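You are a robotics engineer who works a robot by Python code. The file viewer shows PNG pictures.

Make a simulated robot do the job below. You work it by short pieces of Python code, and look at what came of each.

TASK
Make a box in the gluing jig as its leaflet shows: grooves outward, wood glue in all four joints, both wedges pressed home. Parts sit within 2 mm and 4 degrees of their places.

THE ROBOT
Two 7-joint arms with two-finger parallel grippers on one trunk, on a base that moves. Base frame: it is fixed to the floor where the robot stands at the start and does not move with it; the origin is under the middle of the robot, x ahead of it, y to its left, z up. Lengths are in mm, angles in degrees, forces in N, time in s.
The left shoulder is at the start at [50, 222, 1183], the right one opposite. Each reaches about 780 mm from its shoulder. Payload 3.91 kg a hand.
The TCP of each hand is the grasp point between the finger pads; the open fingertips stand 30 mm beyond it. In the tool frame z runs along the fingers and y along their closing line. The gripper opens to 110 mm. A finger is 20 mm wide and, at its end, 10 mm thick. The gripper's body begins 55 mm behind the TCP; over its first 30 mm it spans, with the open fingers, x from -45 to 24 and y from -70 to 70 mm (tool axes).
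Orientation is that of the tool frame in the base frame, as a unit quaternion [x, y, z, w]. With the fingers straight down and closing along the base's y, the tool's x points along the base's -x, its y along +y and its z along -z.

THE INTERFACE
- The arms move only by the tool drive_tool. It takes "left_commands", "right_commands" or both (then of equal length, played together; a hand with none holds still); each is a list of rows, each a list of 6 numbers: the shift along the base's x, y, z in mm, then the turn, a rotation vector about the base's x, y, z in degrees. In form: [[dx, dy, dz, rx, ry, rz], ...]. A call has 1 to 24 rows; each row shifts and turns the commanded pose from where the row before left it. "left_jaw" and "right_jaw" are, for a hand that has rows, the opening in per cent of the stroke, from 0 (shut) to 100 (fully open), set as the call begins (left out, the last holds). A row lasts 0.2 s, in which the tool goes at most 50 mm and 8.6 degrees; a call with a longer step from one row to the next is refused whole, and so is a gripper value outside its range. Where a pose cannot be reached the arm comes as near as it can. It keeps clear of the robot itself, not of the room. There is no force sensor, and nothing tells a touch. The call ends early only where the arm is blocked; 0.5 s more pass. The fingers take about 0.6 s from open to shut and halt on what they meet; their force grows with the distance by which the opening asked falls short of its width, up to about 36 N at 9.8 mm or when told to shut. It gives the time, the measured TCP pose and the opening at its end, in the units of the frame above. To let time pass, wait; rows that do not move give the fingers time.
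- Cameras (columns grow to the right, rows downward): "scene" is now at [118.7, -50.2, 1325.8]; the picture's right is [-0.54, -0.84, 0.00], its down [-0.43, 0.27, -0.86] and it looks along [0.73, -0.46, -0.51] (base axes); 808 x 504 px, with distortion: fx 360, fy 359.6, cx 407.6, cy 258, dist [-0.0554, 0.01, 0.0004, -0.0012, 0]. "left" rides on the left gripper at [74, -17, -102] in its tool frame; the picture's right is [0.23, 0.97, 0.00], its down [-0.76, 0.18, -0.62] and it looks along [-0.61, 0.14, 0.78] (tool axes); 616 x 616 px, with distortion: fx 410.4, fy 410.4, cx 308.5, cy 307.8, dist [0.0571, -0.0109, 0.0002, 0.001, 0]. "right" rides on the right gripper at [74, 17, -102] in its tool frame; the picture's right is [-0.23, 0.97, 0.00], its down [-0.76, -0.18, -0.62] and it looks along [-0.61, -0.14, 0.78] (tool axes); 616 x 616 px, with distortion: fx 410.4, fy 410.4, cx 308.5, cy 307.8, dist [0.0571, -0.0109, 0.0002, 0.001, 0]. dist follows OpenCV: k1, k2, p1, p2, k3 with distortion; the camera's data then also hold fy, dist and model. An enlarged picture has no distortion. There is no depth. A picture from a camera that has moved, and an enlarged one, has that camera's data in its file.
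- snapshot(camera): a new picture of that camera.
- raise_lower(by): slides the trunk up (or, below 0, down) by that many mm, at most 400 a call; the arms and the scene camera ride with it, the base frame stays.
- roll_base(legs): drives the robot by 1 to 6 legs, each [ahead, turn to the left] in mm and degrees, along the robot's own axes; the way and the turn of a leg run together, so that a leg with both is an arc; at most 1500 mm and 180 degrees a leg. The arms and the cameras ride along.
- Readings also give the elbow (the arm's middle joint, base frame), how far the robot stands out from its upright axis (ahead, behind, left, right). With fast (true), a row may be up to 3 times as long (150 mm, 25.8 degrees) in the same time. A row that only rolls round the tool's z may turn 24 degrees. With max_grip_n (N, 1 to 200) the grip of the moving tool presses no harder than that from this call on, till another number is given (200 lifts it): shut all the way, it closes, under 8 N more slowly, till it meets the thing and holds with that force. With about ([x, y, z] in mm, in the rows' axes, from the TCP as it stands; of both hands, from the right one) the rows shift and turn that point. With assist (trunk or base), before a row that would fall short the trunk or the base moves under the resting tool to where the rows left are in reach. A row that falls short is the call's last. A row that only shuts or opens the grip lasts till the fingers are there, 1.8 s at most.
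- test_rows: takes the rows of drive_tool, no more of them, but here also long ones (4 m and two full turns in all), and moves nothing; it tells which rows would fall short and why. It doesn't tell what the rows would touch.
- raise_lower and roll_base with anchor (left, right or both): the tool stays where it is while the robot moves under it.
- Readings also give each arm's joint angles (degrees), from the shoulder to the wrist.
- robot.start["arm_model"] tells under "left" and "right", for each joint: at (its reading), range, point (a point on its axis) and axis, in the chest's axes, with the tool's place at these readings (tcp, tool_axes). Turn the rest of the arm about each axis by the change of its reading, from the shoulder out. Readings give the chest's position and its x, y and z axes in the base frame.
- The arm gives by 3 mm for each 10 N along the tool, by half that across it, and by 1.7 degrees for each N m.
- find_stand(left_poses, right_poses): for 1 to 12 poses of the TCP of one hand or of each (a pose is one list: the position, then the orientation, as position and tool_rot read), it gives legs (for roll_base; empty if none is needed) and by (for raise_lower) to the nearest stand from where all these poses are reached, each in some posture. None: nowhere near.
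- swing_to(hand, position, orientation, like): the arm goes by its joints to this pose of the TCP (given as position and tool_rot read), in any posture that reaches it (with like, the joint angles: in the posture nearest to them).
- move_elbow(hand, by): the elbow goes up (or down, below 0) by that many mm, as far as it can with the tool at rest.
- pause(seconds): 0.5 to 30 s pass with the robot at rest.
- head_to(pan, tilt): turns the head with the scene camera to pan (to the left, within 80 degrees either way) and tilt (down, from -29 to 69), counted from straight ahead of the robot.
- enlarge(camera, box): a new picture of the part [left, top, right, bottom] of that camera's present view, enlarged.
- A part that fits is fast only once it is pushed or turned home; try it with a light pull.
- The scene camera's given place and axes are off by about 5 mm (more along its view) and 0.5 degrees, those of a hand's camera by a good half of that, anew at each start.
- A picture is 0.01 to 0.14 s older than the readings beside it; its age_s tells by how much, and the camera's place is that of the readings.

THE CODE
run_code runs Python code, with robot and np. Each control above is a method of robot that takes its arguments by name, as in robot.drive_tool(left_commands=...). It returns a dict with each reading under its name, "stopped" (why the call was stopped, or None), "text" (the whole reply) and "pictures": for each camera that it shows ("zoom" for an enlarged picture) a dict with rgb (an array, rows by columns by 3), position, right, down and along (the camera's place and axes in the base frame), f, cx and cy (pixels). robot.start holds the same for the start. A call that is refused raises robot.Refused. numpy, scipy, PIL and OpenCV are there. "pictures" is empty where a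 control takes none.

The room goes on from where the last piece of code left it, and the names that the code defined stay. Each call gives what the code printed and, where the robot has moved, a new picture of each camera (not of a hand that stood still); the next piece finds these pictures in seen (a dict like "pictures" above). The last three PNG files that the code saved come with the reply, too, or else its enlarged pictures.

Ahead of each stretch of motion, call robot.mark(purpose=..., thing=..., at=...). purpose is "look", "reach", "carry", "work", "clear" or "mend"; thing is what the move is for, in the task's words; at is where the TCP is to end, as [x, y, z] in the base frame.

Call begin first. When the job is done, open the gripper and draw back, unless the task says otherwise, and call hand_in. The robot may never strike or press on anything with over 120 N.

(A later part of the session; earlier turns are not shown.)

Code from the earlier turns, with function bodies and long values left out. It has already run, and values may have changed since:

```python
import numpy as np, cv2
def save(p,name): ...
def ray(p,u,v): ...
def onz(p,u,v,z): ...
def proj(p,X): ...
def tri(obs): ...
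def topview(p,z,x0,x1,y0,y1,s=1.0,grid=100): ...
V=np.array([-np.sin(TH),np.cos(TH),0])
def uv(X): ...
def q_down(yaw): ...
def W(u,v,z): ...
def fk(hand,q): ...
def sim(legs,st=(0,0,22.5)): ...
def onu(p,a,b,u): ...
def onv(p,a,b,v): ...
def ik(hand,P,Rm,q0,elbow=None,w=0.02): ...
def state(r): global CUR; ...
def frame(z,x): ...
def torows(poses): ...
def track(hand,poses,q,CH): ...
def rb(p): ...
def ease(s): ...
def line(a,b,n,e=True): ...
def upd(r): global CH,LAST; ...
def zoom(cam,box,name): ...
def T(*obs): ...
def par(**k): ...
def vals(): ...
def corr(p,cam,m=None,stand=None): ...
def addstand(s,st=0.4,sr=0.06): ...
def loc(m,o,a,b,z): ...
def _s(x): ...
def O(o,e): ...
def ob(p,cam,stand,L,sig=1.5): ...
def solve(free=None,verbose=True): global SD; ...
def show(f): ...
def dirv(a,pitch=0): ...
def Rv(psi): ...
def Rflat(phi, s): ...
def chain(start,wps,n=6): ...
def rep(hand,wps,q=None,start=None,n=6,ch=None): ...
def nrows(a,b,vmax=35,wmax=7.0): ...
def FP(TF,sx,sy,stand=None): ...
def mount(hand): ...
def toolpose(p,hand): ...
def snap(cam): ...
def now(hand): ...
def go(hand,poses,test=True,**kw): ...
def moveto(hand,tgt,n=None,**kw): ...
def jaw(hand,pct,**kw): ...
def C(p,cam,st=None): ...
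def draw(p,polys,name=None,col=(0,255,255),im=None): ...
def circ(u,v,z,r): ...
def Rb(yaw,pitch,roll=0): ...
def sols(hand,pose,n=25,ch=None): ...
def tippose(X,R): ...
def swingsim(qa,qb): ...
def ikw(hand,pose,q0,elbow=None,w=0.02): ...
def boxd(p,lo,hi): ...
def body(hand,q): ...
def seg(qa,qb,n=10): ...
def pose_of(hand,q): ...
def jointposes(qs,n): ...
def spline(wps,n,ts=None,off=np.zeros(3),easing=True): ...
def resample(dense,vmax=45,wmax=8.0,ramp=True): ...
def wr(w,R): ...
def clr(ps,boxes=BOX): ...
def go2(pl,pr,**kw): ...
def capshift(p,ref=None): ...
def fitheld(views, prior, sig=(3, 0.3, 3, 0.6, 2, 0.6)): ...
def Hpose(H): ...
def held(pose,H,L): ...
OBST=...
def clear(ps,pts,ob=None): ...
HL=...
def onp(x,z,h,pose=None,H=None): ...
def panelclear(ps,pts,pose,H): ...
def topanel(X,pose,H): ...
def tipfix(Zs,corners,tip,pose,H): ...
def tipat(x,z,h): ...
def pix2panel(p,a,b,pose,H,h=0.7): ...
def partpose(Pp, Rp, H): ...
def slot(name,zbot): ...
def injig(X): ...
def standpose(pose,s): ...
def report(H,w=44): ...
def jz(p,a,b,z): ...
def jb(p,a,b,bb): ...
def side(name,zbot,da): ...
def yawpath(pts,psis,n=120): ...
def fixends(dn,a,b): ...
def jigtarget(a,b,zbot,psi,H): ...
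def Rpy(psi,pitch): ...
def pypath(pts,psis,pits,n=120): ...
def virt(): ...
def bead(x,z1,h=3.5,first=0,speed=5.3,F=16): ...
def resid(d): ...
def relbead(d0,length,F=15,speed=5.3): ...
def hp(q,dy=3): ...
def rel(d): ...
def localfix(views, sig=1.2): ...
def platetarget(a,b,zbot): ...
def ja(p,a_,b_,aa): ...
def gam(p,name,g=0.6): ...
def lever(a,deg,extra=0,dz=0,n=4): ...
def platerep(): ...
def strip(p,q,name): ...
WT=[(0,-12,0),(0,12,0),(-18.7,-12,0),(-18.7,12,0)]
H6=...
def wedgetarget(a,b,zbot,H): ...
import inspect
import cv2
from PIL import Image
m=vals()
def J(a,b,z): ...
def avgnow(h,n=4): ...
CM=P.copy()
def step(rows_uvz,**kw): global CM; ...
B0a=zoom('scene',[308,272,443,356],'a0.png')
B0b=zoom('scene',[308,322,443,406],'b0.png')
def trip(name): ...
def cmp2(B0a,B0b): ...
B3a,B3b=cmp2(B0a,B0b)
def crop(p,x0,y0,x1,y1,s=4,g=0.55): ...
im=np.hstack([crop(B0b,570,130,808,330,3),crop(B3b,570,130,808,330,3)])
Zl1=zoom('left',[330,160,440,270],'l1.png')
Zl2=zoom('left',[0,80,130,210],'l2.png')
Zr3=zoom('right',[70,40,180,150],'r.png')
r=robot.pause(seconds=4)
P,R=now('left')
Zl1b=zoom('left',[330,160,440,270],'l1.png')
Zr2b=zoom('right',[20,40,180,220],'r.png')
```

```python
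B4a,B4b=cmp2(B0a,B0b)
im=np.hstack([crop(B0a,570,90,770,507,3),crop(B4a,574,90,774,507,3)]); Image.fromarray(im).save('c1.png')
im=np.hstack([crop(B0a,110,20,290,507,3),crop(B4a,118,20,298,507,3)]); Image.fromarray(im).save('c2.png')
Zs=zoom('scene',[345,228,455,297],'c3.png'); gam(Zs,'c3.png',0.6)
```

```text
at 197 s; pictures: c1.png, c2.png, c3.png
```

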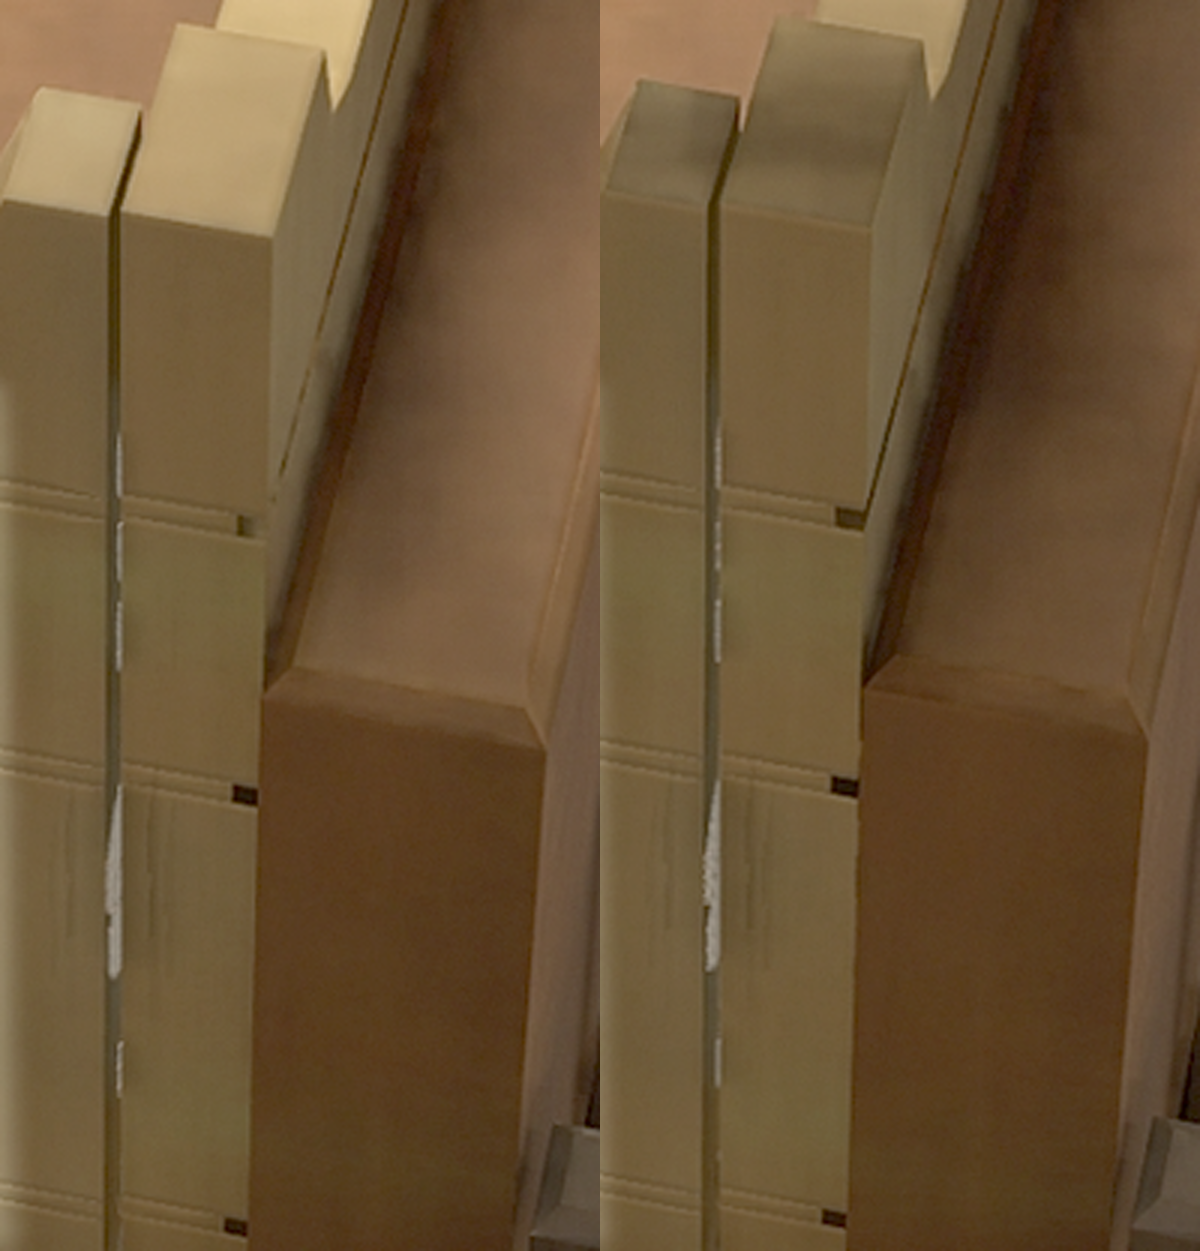

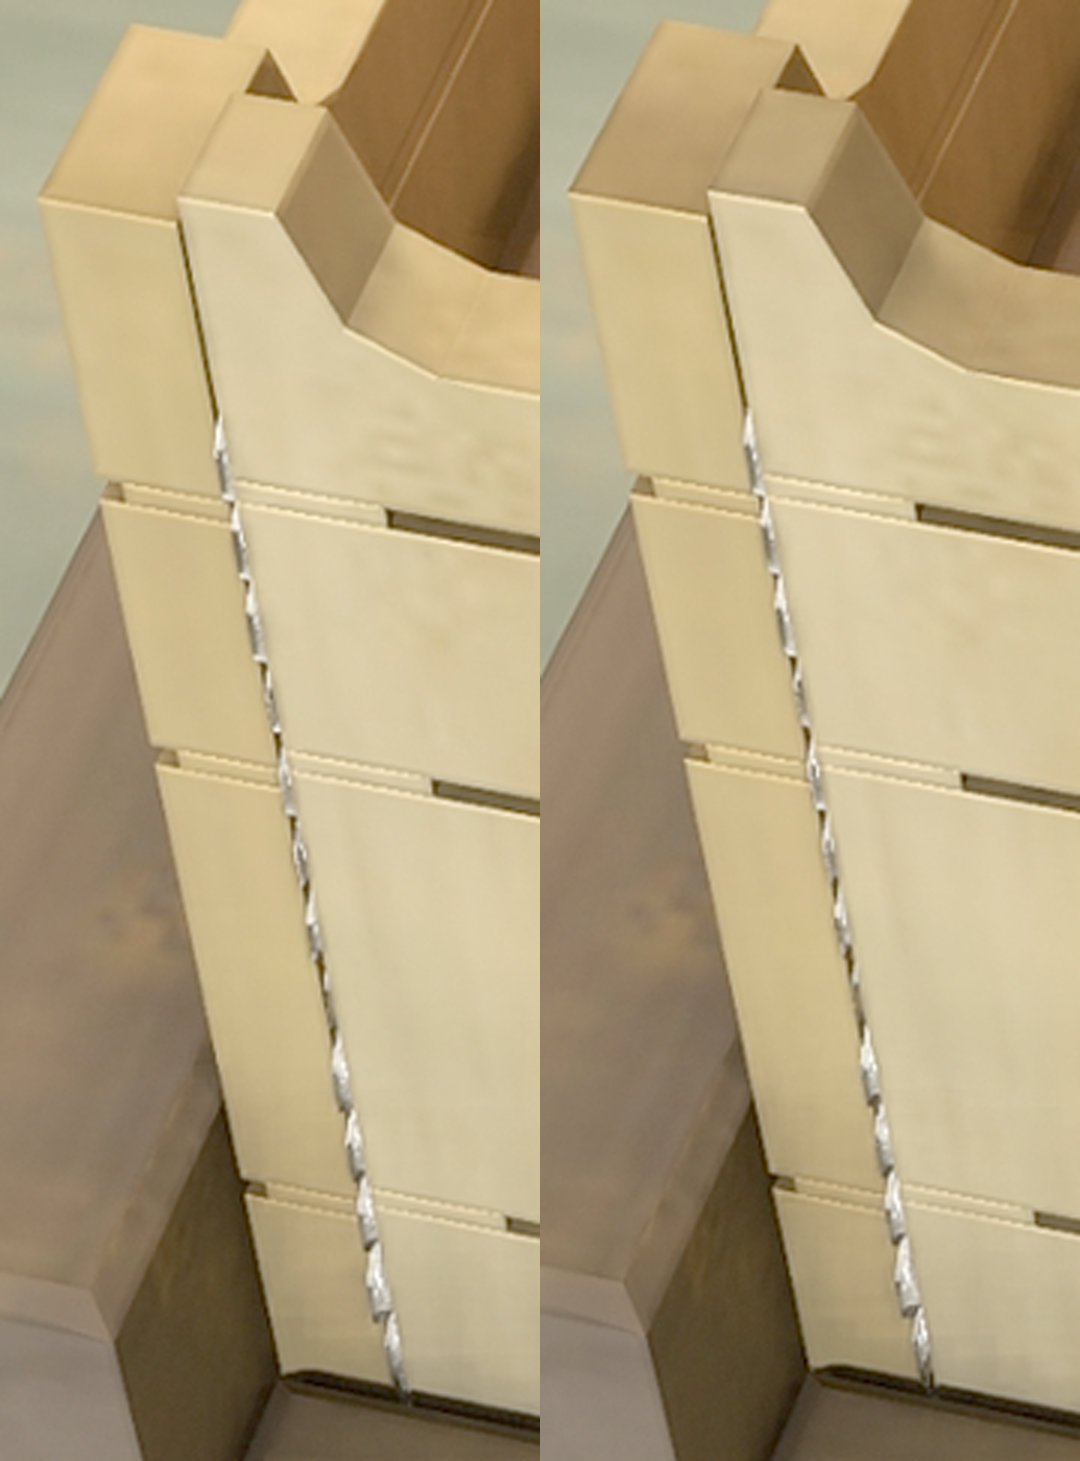

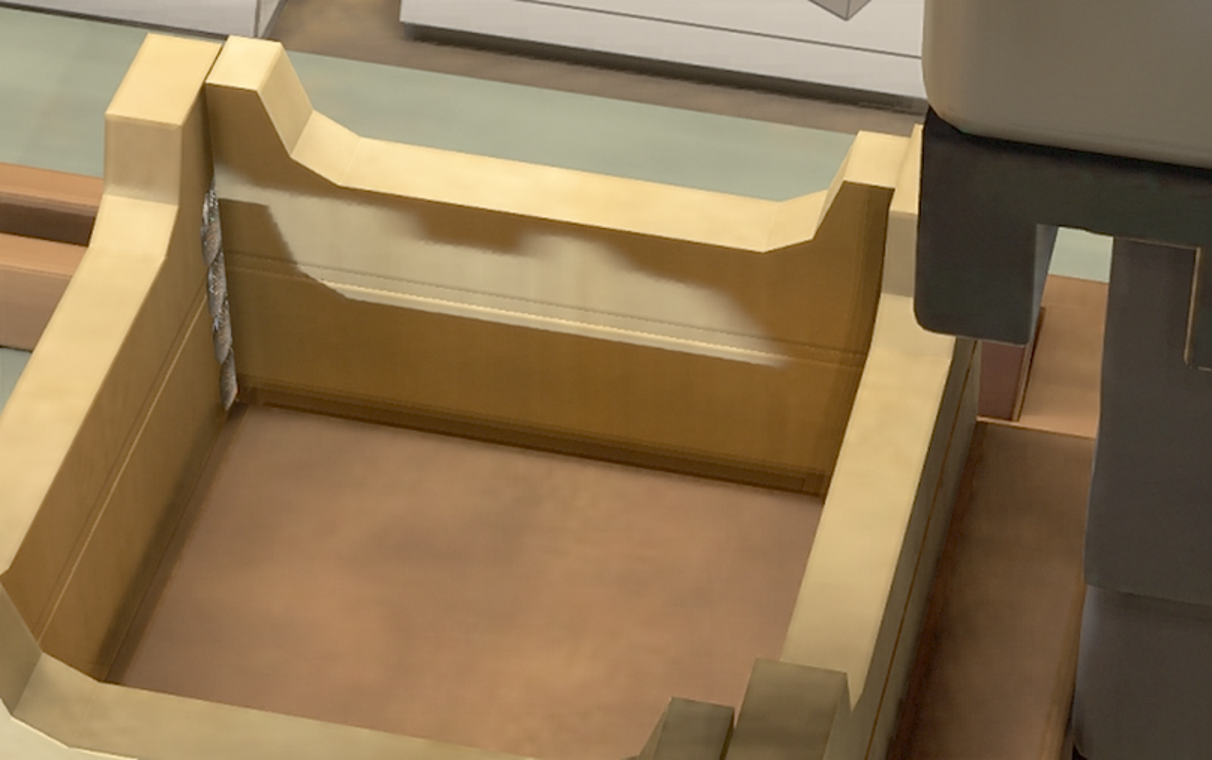

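```python
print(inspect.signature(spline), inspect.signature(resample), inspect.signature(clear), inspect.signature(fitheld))
P,R=now('left')
st=(CM+np.array([0,0,7.5]),R)
G2=(W(824.5,-216.2,1008),Rv(0.4))
def Pz(u,v,z,psi=0): return (W(u,v,z),Rv(psi))
s_uv=uv(st[0])
wps=[st,Pz(s_uv[0]-1,s_uv[1],1070),Pz(s_uv[0]+2,s_uv[1]-25,1085),Pz(812,-170,1080),Pz(824.5,-214,1055,0.4),G2]
dense=spline(wps,20); pth=resample(dense,30,8)
print(len(pth)); print(np.round([uv(p[0]) for p in pth],1))
print(clear(pth,HL))
print(OBST if len(str(OBST))<1500 else len(OBST))
```

```text
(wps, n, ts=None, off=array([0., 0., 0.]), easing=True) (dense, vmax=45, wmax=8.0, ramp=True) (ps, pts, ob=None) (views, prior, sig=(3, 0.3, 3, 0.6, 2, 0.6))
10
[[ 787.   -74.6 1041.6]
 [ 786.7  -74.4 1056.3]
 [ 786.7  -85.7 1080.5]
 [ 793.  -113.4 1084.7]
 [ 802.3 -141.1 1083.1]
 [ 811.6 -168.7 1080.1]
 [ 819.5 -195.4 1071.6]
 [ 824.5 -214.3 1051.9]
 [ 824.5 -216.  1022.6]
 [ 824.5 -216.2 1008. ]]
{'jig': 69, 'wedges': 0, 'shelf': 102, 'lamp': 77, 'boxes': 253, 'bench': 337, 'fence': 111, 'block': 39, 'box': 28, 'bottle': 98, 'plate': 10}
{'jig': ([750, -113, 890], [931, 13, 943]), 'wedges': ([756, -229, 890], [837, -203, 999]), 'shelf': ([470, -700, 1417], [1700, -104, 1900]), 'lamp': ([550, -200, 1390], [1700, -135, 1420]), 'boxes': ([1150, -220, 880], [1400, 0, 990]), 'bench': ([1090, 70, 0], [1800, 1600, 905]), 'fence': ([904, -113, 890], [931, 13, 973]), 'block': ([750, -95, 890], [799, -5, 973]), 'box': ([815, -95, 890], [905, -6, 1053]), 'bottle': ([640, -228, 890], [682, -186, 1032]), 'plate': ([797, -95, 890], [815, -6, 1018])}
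at 197 s; pictures: none, as the robot has not moved
```

```python
robot.mark(purpose='clear',thing='wedge',at=list(map(float,st[0])))
r=step([[0,0,4],[0,0,3.5]])
robot.mark(purpose='reach',thing='second wedge',at=list(map(float,G2[0])))
P,R=now('left')
pth2=[(CM.copy(),R),(CM+np.array([0,0,0.5]),R)]+pth[1:]
r=go('left',pth2,left_jaw=36)
Zr5=zoom('right',[20,40,180,220],'r.png'); gam(Zr5,'r.png',0.5)
ZL5=snap('left'); gam(ZL5,'l.png')
```

```text
stopped None t 197.4 tcp jig [ -72.49  -24.87 1040.42] defl uvz [ 0.2 -0.9 -1.2] width 22.8
left at [ 823.95 -216.46 1007.52] err [-0.55 -0.26 -0.48] roterr [0.04 0.1  0.02] w 39.7 q [ 94.  14. -93.  63.  94. -89. -40.] t 200.3
at 200 s; pictures: scene, left, r.png, l.png
```

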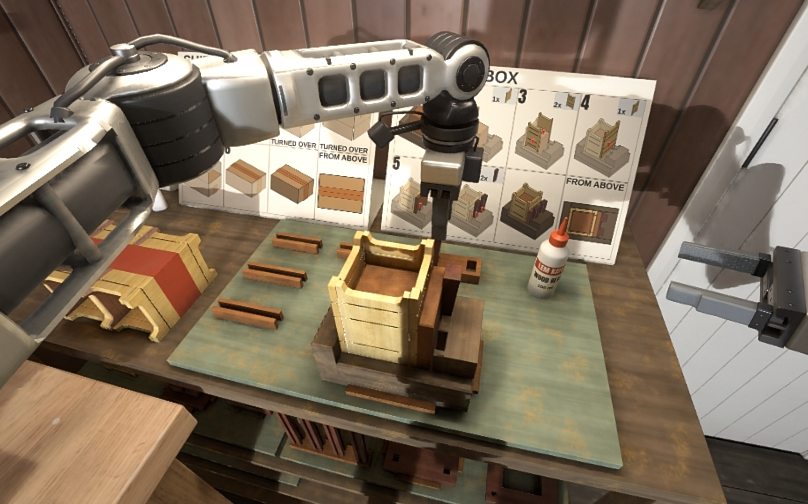

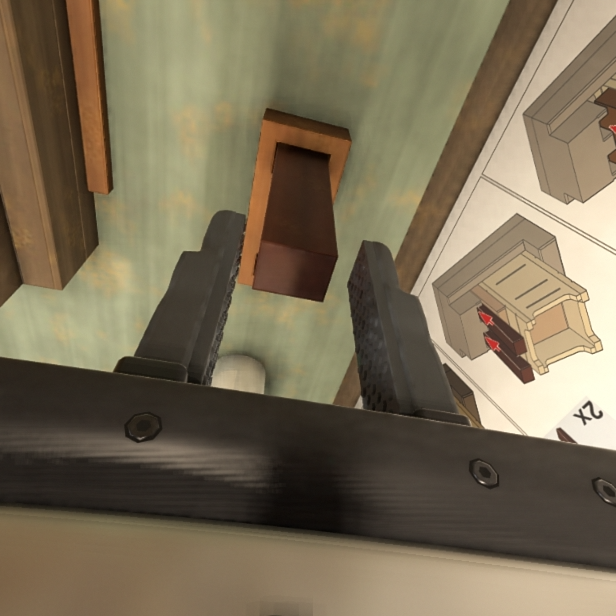

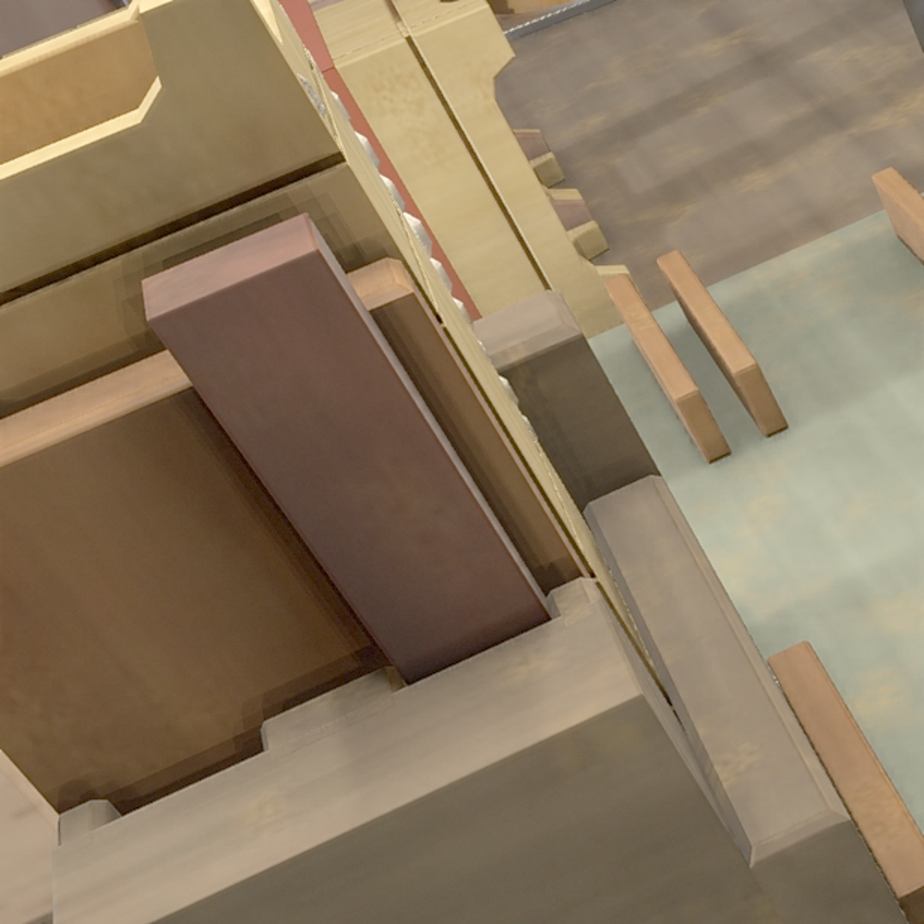

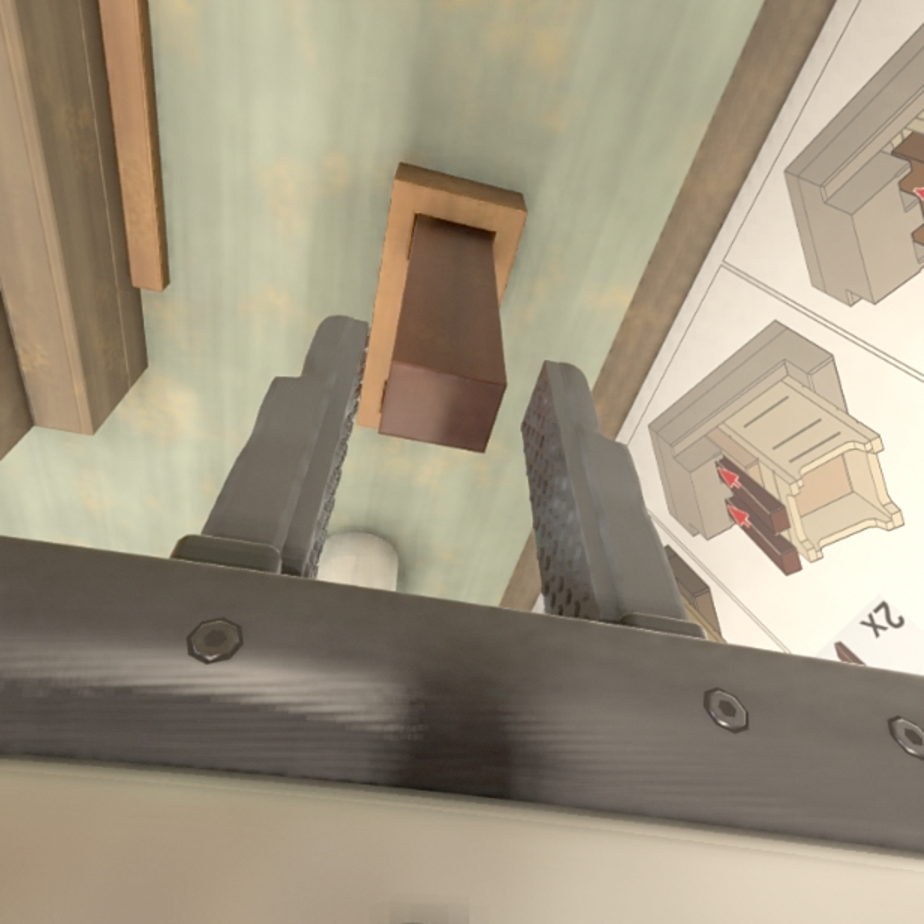

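```python
CM=G2[0].copy()
robot.mark(purpose='reach',thing='second wedge',at=list(map(float,CM+1.8*V)))
r=step([[0,1.8,0],[0,0,0],[0,0,0]],left_jaw=0)
ZL6=zoom('left',[220,180,400,360],'l.png'); gam(ZL6,'l.png')
print(WT)
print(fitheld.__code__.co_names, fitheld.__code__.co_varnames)
```

```text
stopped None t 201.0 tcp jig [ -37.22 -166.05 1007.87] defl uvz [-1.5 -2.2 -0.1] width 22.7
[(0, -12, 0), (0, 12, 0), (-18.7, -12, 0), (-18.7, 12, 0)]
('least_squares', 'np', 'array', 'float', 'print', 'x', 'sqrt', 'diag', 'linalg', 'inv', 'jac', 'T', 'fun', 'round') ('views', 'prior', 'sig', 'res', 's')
at 201 s; pictures: scene, left, l.png
```

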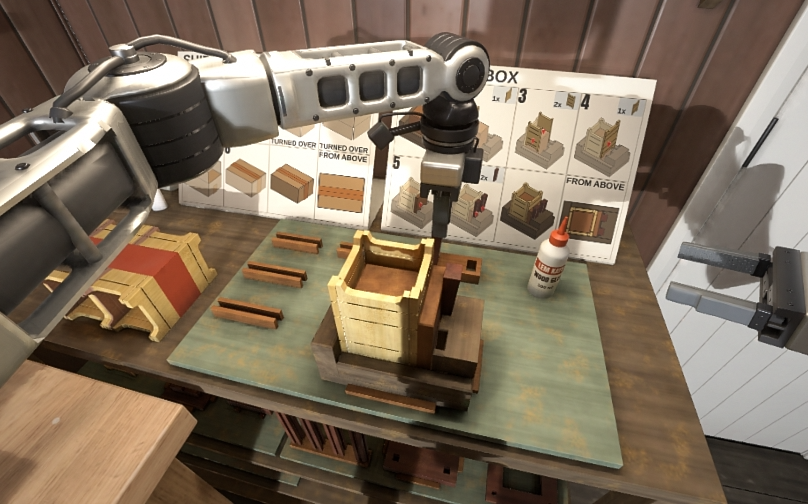

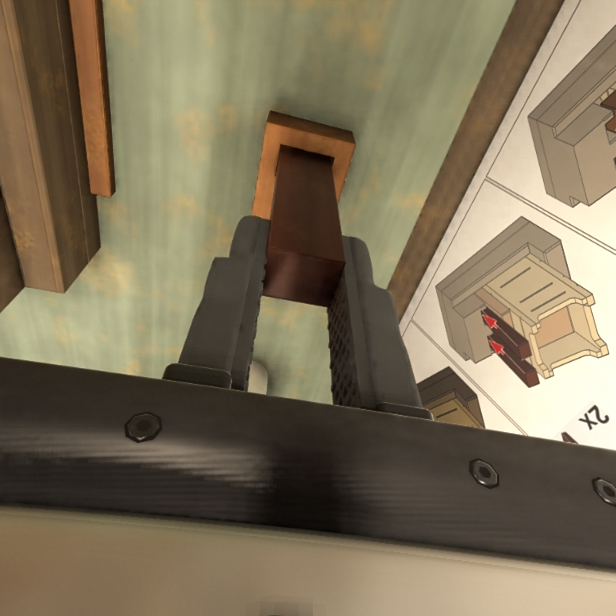

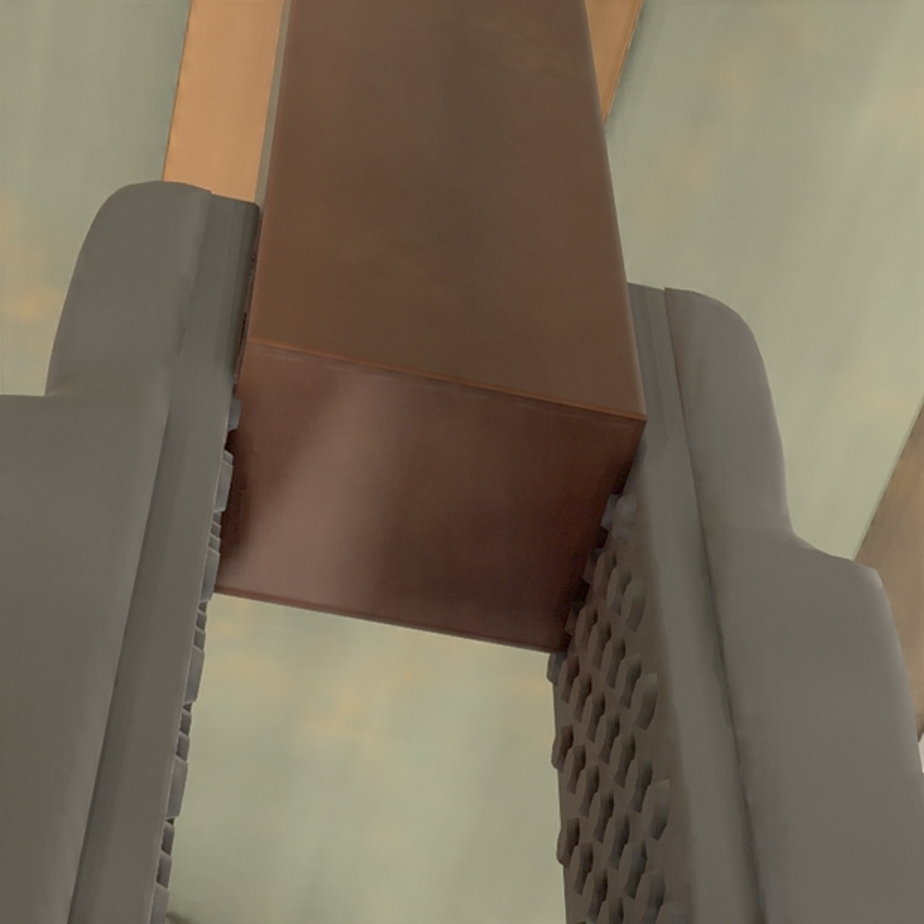

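```python
from scipy.optimize import least_squares
pc=C(ZL6,'left'); tp=toolpose(ZL6,'left')
obs=np.array([(245,340),(646,418),(213,590),(563,653)])/1.5
def res(x):
    H=np.array([x[0],x[1],x[2],H6[3],H6[4],H6[5]])
    X=held(tp,H,WT)
    pr=np.array([proj(pc,x_) for x_ in X])
    return pr
print(res(H6[:3])*1.5)
for order in ([0,1,2,3],[1,0,3,2]):
    s=least_squares(lambda x:(res(x)[order]-obs).ravel(),H6[:3]); print(order,s.x,np.round(s.fun,1))
ZL7=zoom('left',[240,100,380,240],'l.png'); gam(ZL7,'l.png')
```

```text
[[[252.75 338.9 ]]

 [[638.29 415.15]]

 [[205.5  582.31]]

 [[560.98 646.63]]]
[0, 1, 2, 3] [-884526.49  180371.61 1317916.54] [ 114.5  106.8 -152.8   54.8  135.8  -59.8  -97.5 -101.8  114.5  106.8 -152.8   54.8  135.8  -59.8  -97.5 -101.8  114.5  106.8 -152.8   54.8  135.8  -59.8
  -97.5 -101.8  114.5  106.8 -152.8   54.8  135.8  -59.8  -97.5 -101.8]
[1, 0, 3, 2] [-884526.5   180371.61 1317916.53] [ 114.5  106.8 -152.8   54.8  135.8  -59.8  -97.5 -101.8  114.5  106.8 -152.8   54.8  135.8  -59.8  -97.5 -101.8  114.5  106.8 -152.8   54.8  135.8  -59.8
  -97.5 -101.8  114.5  106.8 -152.8   54.8  135.8  -59.8  -97.5 -101.8]
at 201 s; pictures: l.png
```

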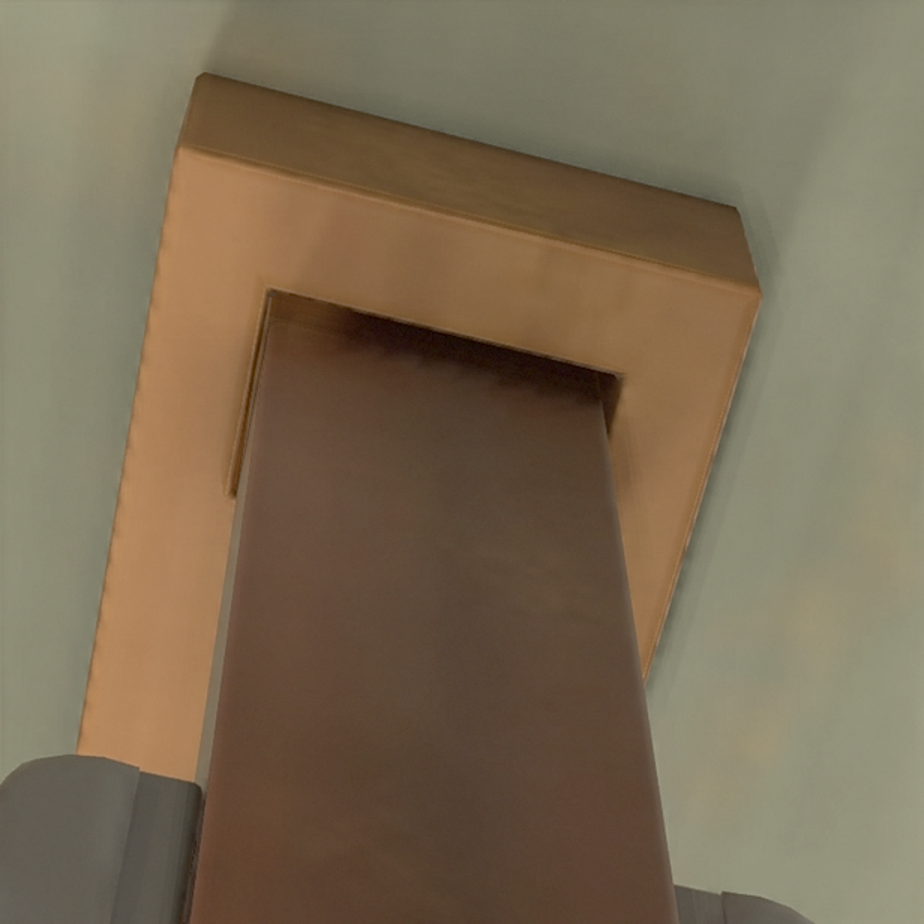

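```python
T2=wedgetarget(-62.9,24.0,980.0,H6)
print(injig(T2[0]),np.degrees((T2[1]*Rv(0).inv()).as_rotvec()))
def Pj(a,b,z,R): return (loc(m,'J',a,b,z),R)
s=(CM.copy(),Rv(0.4))
wps=[s,(s[0]+np.array([0,0,40]),s[1]),Pj(-62,-135,1090,T2[1]),Pj(-100,-70,1102,T2[1]),Pj(-106,-20,1102,T2[1]),Pj(-95,18,1101,T2[1]),Pj(-76,24,1099,T2[1]),T2]
pth=resample(spline(wps,20),24,8)
print(len(pth)); 
for p in pth: print(np.round(injig(p[0]),1))
```

```text
[ -72.83   24.37 1092.86] [0.11 0.27 0.22]
15
[ -35.7 -163.8 1008. ]
[ -35.7 -163.8 1019.3]
[ -35.8 -163.8 1041.9]
[ -39.9 -159.8 1063.2]
[ -50.7 -148.5 1079.3]
[ -63.  -133.5 1090.4]
[ -75.2 -115.4 1096.2]
[ -86.8  -96.4 1100. ]
[ -97.1  -76.4 1101.7]
[-104.2  -55.1 1102. ]
[-106.   -32.6 1102. ]
[-105.5  -10.1 1101.9]
[ -99.8   11.4 1101.4]
[ -81.7   22.4 1099.6]
[ -72.8   24.4 1092.9]
at 201 s; pictures: none, as the robot has not moved
```

```python
robot.mark(purpose='carry',thing='second wedge',at=list(map(float,T2[0])))
r=go('left',pth)
CM=T2[0].copy()
Zr6=zoom('right',[0,130,110,240],'r.png'); gam(Zr6,'r.png',0.5)
Za6=zoom('scene',[405,290,475,370],'s.png'); gam(Za6,'s.png',0.5)
print(injig(now('left')[0]), injig(np.array(r['left_position'])) if r else None)
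```

```text
left at [ 785.81  -28.59 1092.96] err [-0.87 -2.24  0.11] roterr [ 0.18 -0.04 -0.22] w 22.7 q [102.  22. -84. 108. 104. -96.  -2.] t 204.3
[ -73.71   22.13 1092.96] [ -74.92   22.85 1094.  ]
at 204 s; pictures: scene, left, r.png, s.png
```

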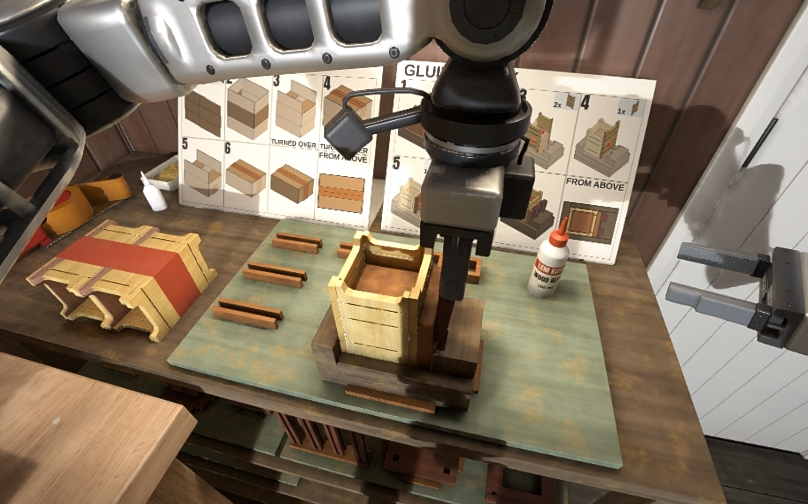

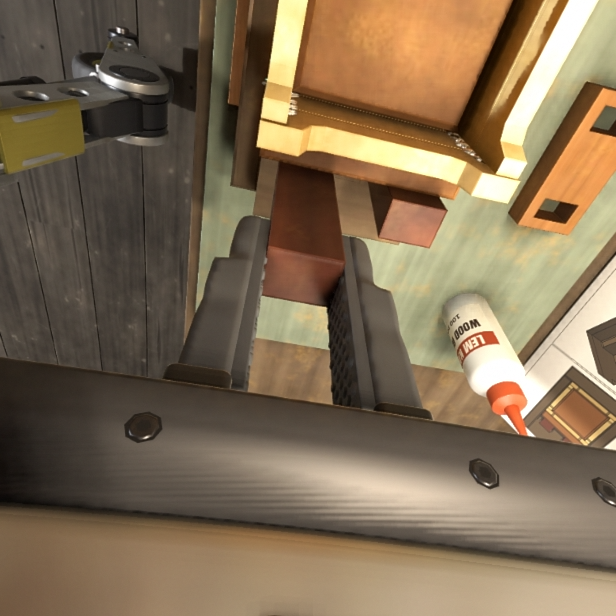

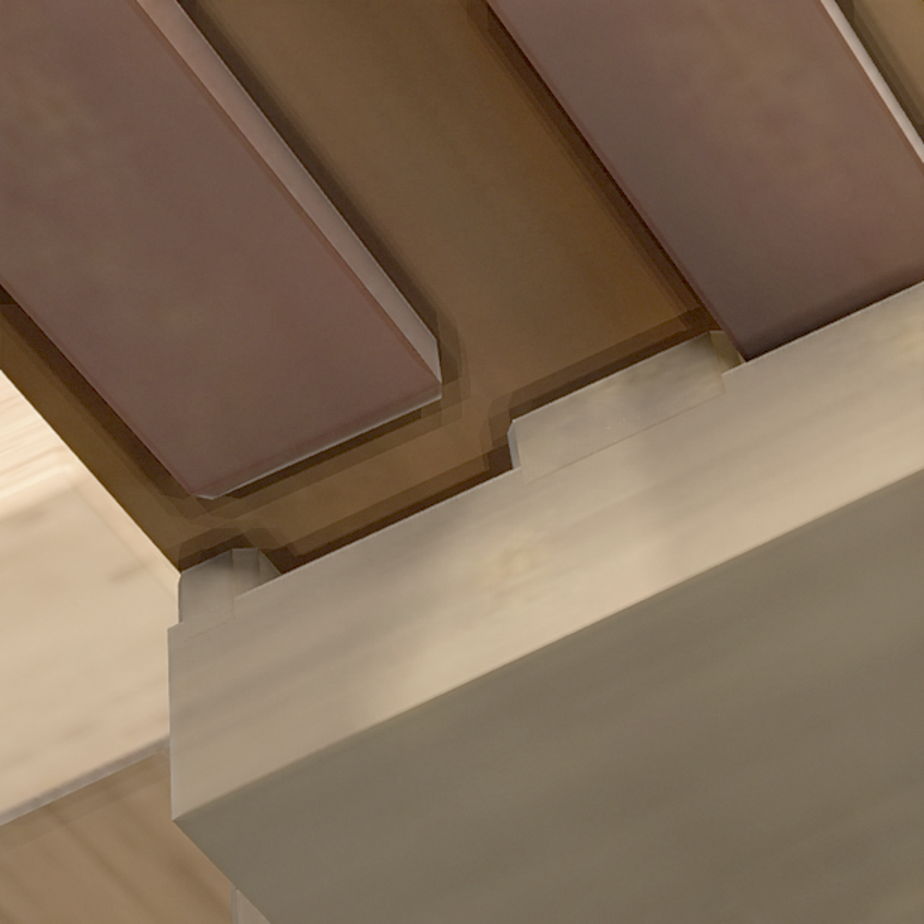

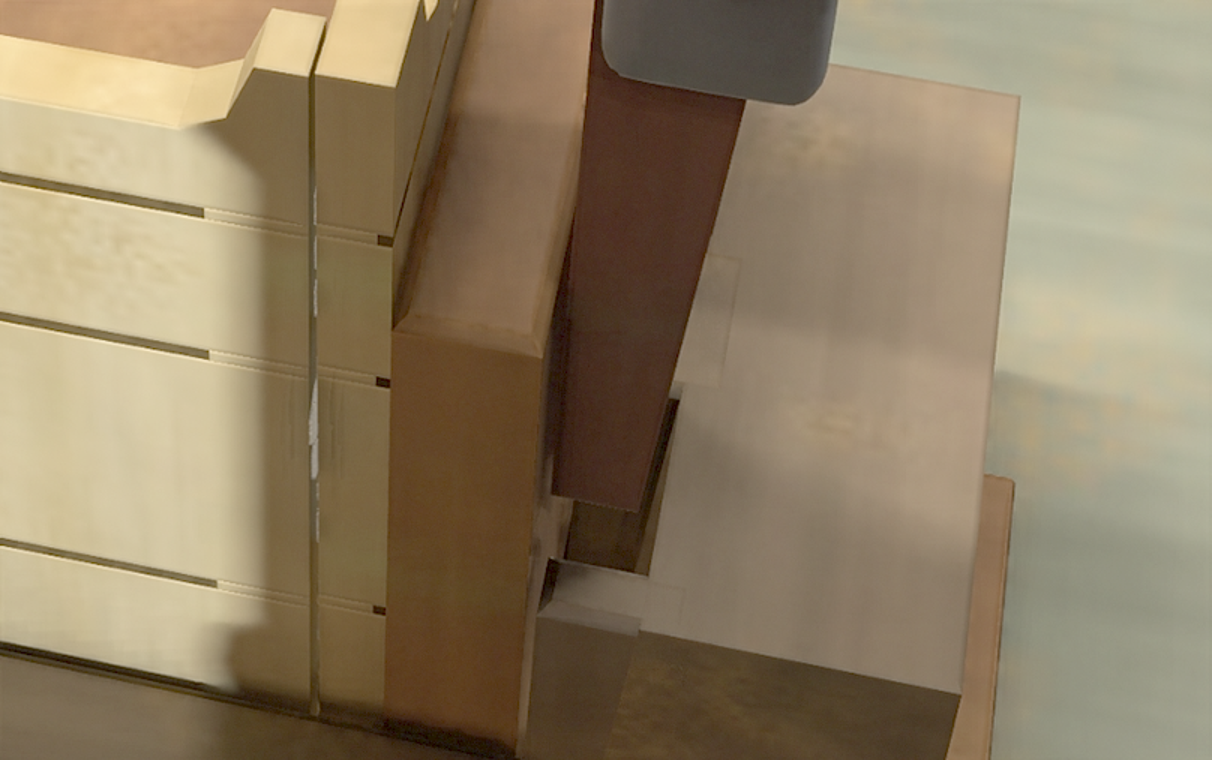

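```python
p=C(Zr6,'right')
for nm,(c,r_) in dict(slotL=(283,574),slotR=(513,470),farL=(747,363)).items():
    print(nm, jz(p,c/1.5,r_/1.5,972.0))
for nm,(c,r_) in dict(wL=(190,493),wR=(441,385),wLup=(0,285),wRup=(150,0)).items():
    print(nm, ja(p,c/1.5,r_/1.5,-75), ja(p,c/1.5,r_/1.5,-77))
p=C(Za6,'scene')
for nm,(c,r_) in dict(slotback=(649,575),tooth=(553,558)).items(): print(nm,jz(p,c/1.5,r_/1.5,972.0))
for nm,(c,r_) in dict(wflat=(551,495),wback=(639,512)).items(): print(nm,jb(p,c/1.5,r_/1.5,36.0))
```

```text
slotL [-68.97  33.58 972.  ]
slotR [-69.48  10.69 972.  ]
farL [-69.76 -13.06 972.  ]
wL [-75.    33.52 984.26] [-77.    32.98 985.01]
wR [-75.     9.94 983.72] [-77.     9.53 984.47]
wLup [ -75.     34.04 1006.  ] [ -77.     33.5  1006.63]
wRup [ -75.      9.13 1021.  ] [ -77.      8.73 1021.55]
slotback [-74.04  37.21 972.  ]
tooth [-63.05  37.47 972.  ]
wflat [-62.04  36.   981.93]
wback [-72.01  36.   981.97]
at 204 s; pictures: none, as the robot has not moved
```

```python
robot.mark(purpose='work',thing='second wedge',at=list(map(float,CM+np.array([0,0,-52]))))
r=step([[0,0.2,-4],[0,0,-6],[0,0,-9],[0,0,-10],[0,0,-9],[0,0,-7],[0,0,-6],[0,0,-5]])
print(r['left_position'])
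Zr7=zoom('right',[0,40,180,240],'r.png'); gam(Zr7,'r.png',0.5)
B5a,B5b=cmp2(B0a,B0b)
im=np.hstack([crop(B0b,570,130,808,330,3),crop(B5b,570,130,808,330,3)]); Image.fromarray(im).save('c3.png')
```

```text
stopped None t 206.2 tcp jig [ -73.02   22.66 1044.58] defl uvz [-0.2 -1.9  7.7] width 22.7
[714.4, -325.1, 1043.3]
at 206 s; pictures: scene, left, r.png, cmp.png, c3.png
```

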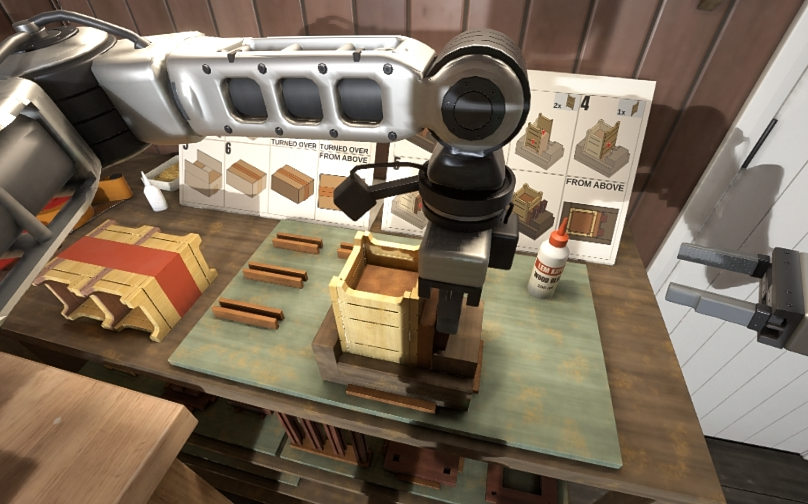

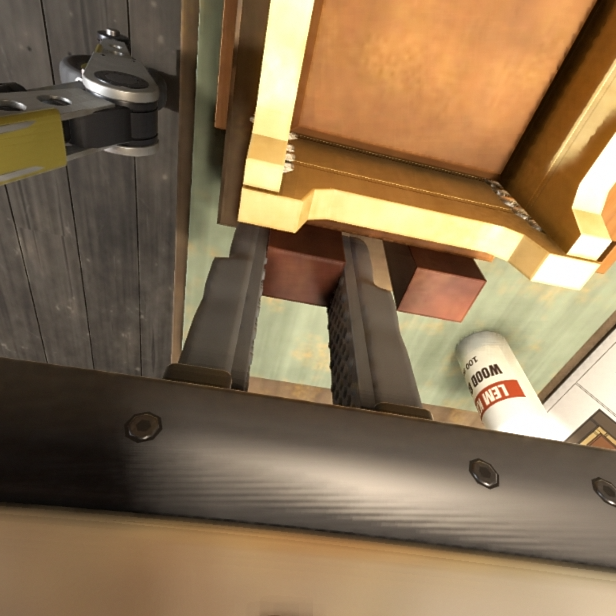

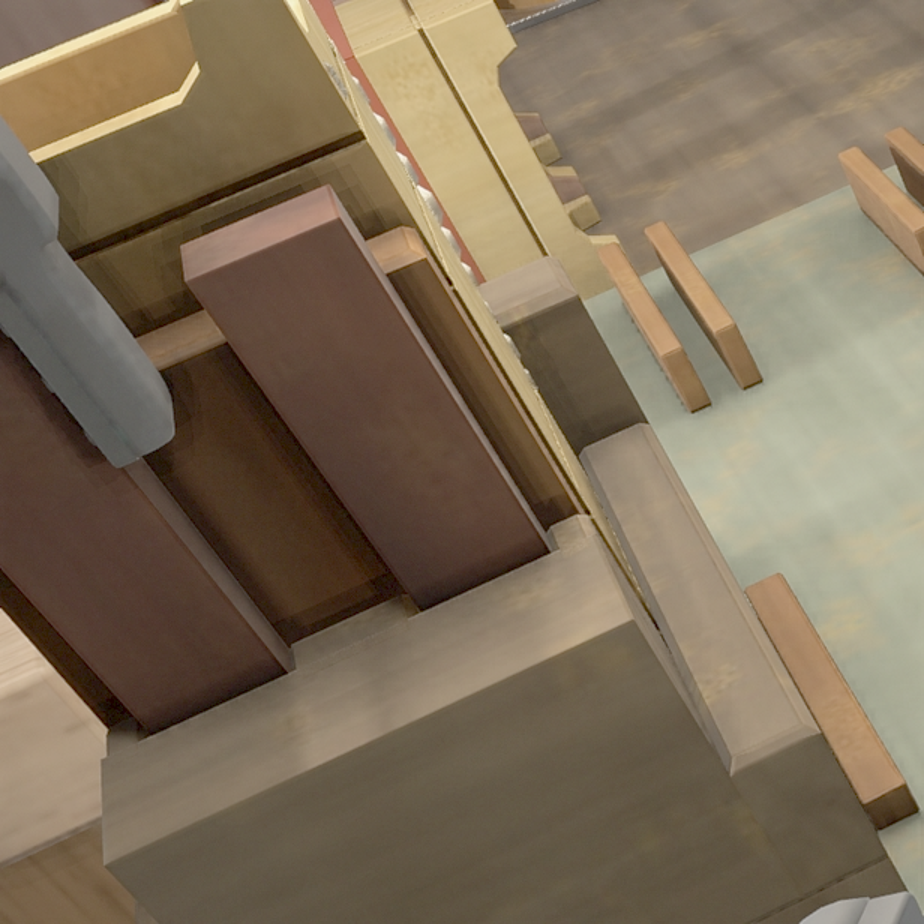

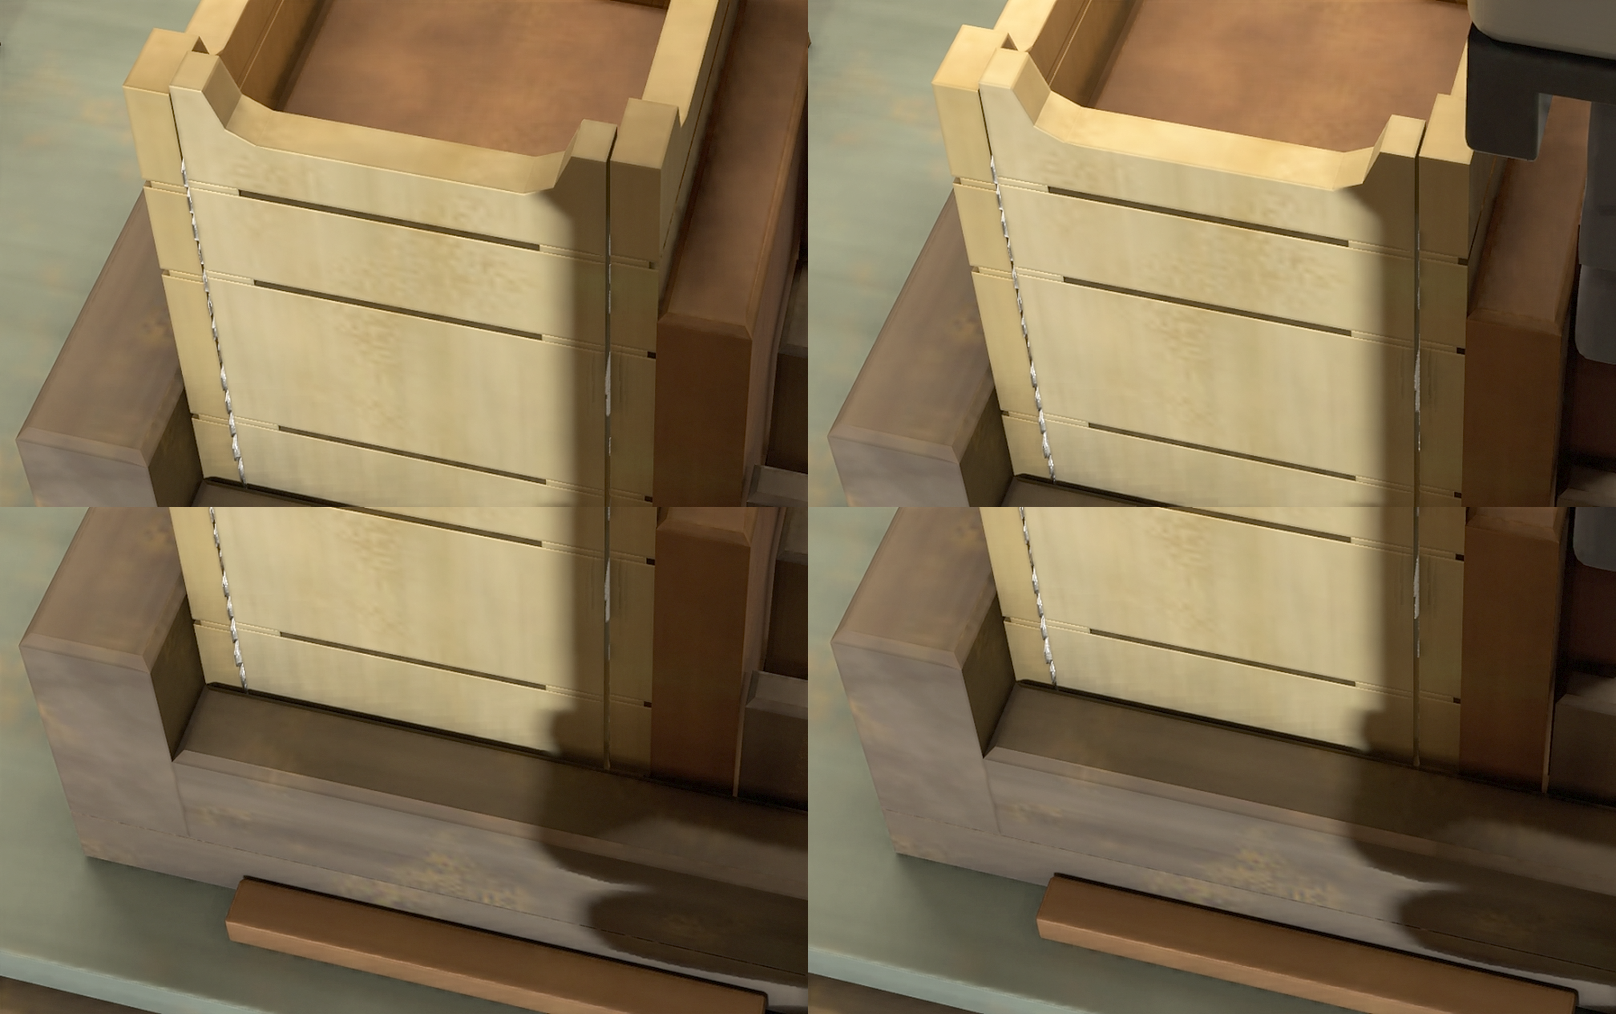

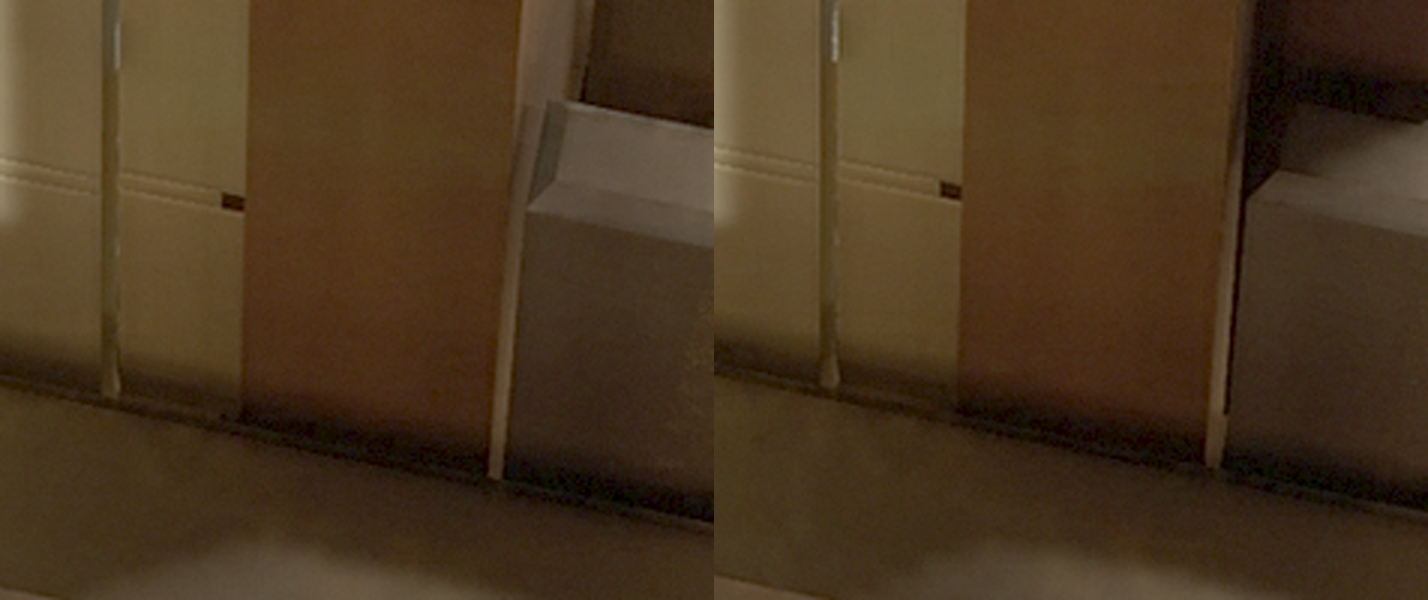

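```python
pics={k:v for k,v in globals().items() if isinstance(v,dict) and 'rgb' in v}
print(list(pics))
from PIL import ImageDraw
keys=list(pics)
th=[]
for k in keys:
    im=Image.fromarray(pics[k]['rgb']); im.thumbnail((230,200)); c=Image.new('RGB',(230,200)); c.paste(im,(0,0)); ImageDraw.Draw(c).text((3,3),k,fill=(255,255,0)); th.append(np.array(c))
while len(th)%8: th.append(np.zeros((200,230,3),np.uint8))
rows_=[np.hstack(th[i:i+8]) for i in range(0,len(th),8)]
n=len(rows_); print(n)
Image.fromarray(np.vstack(rows_[:6])).save('s1.png')
if n>6: Image.fromarray(np.vstack(rows_[6:12])).save('s2.png')
```

```text
['p', 'Z1', 'Z2', 'ZB', 'ZJ', 'ZP', 'ZN', 'ZW', 'ZL', 'ZA', 'ZF', 'ZT', 'ZL2', 'ZJ2', 'ZJ3', 'ZF0a', 'ZF0b', 'ZL3', 'ZL4', 'ZS3', 'ZG1', 'ZBo', 'ZR1', 'ZR2', 'ZR3', 'ZS9', 'ZR4', 'Za', 'Zb', 'ZG2', 'Rref', 'Zc', 'ZI1', 'ZI2', 'ZI3', 'ZK1', 'ZK2', 'ZK3', 'ZG', 'ZGs', 'S', 'Zd', 'Ze', 'pS', 'pR', 'Sf', 'ZK', 'Zr', 'Zb0', 'Za0', 'Zr2', 'Za2', 'B0a', 'B0b', 'B1a', 'B1b', 'B2a', 'B2b', 'B3a', 'B3b', 'Zl1', 'Zl2', 'Zr3', 'Zl1b', 'Zr2b', 'B4a', 'B4b', 'Zs', 'Zr5', 'ZL5', 'ZL6', 'pc', 'ZL7', 'Zr6', 'Za6', 'Zr7', 'B5a', 'B5b']
10
at 206 s; pictures: s1.png, s2.png
```

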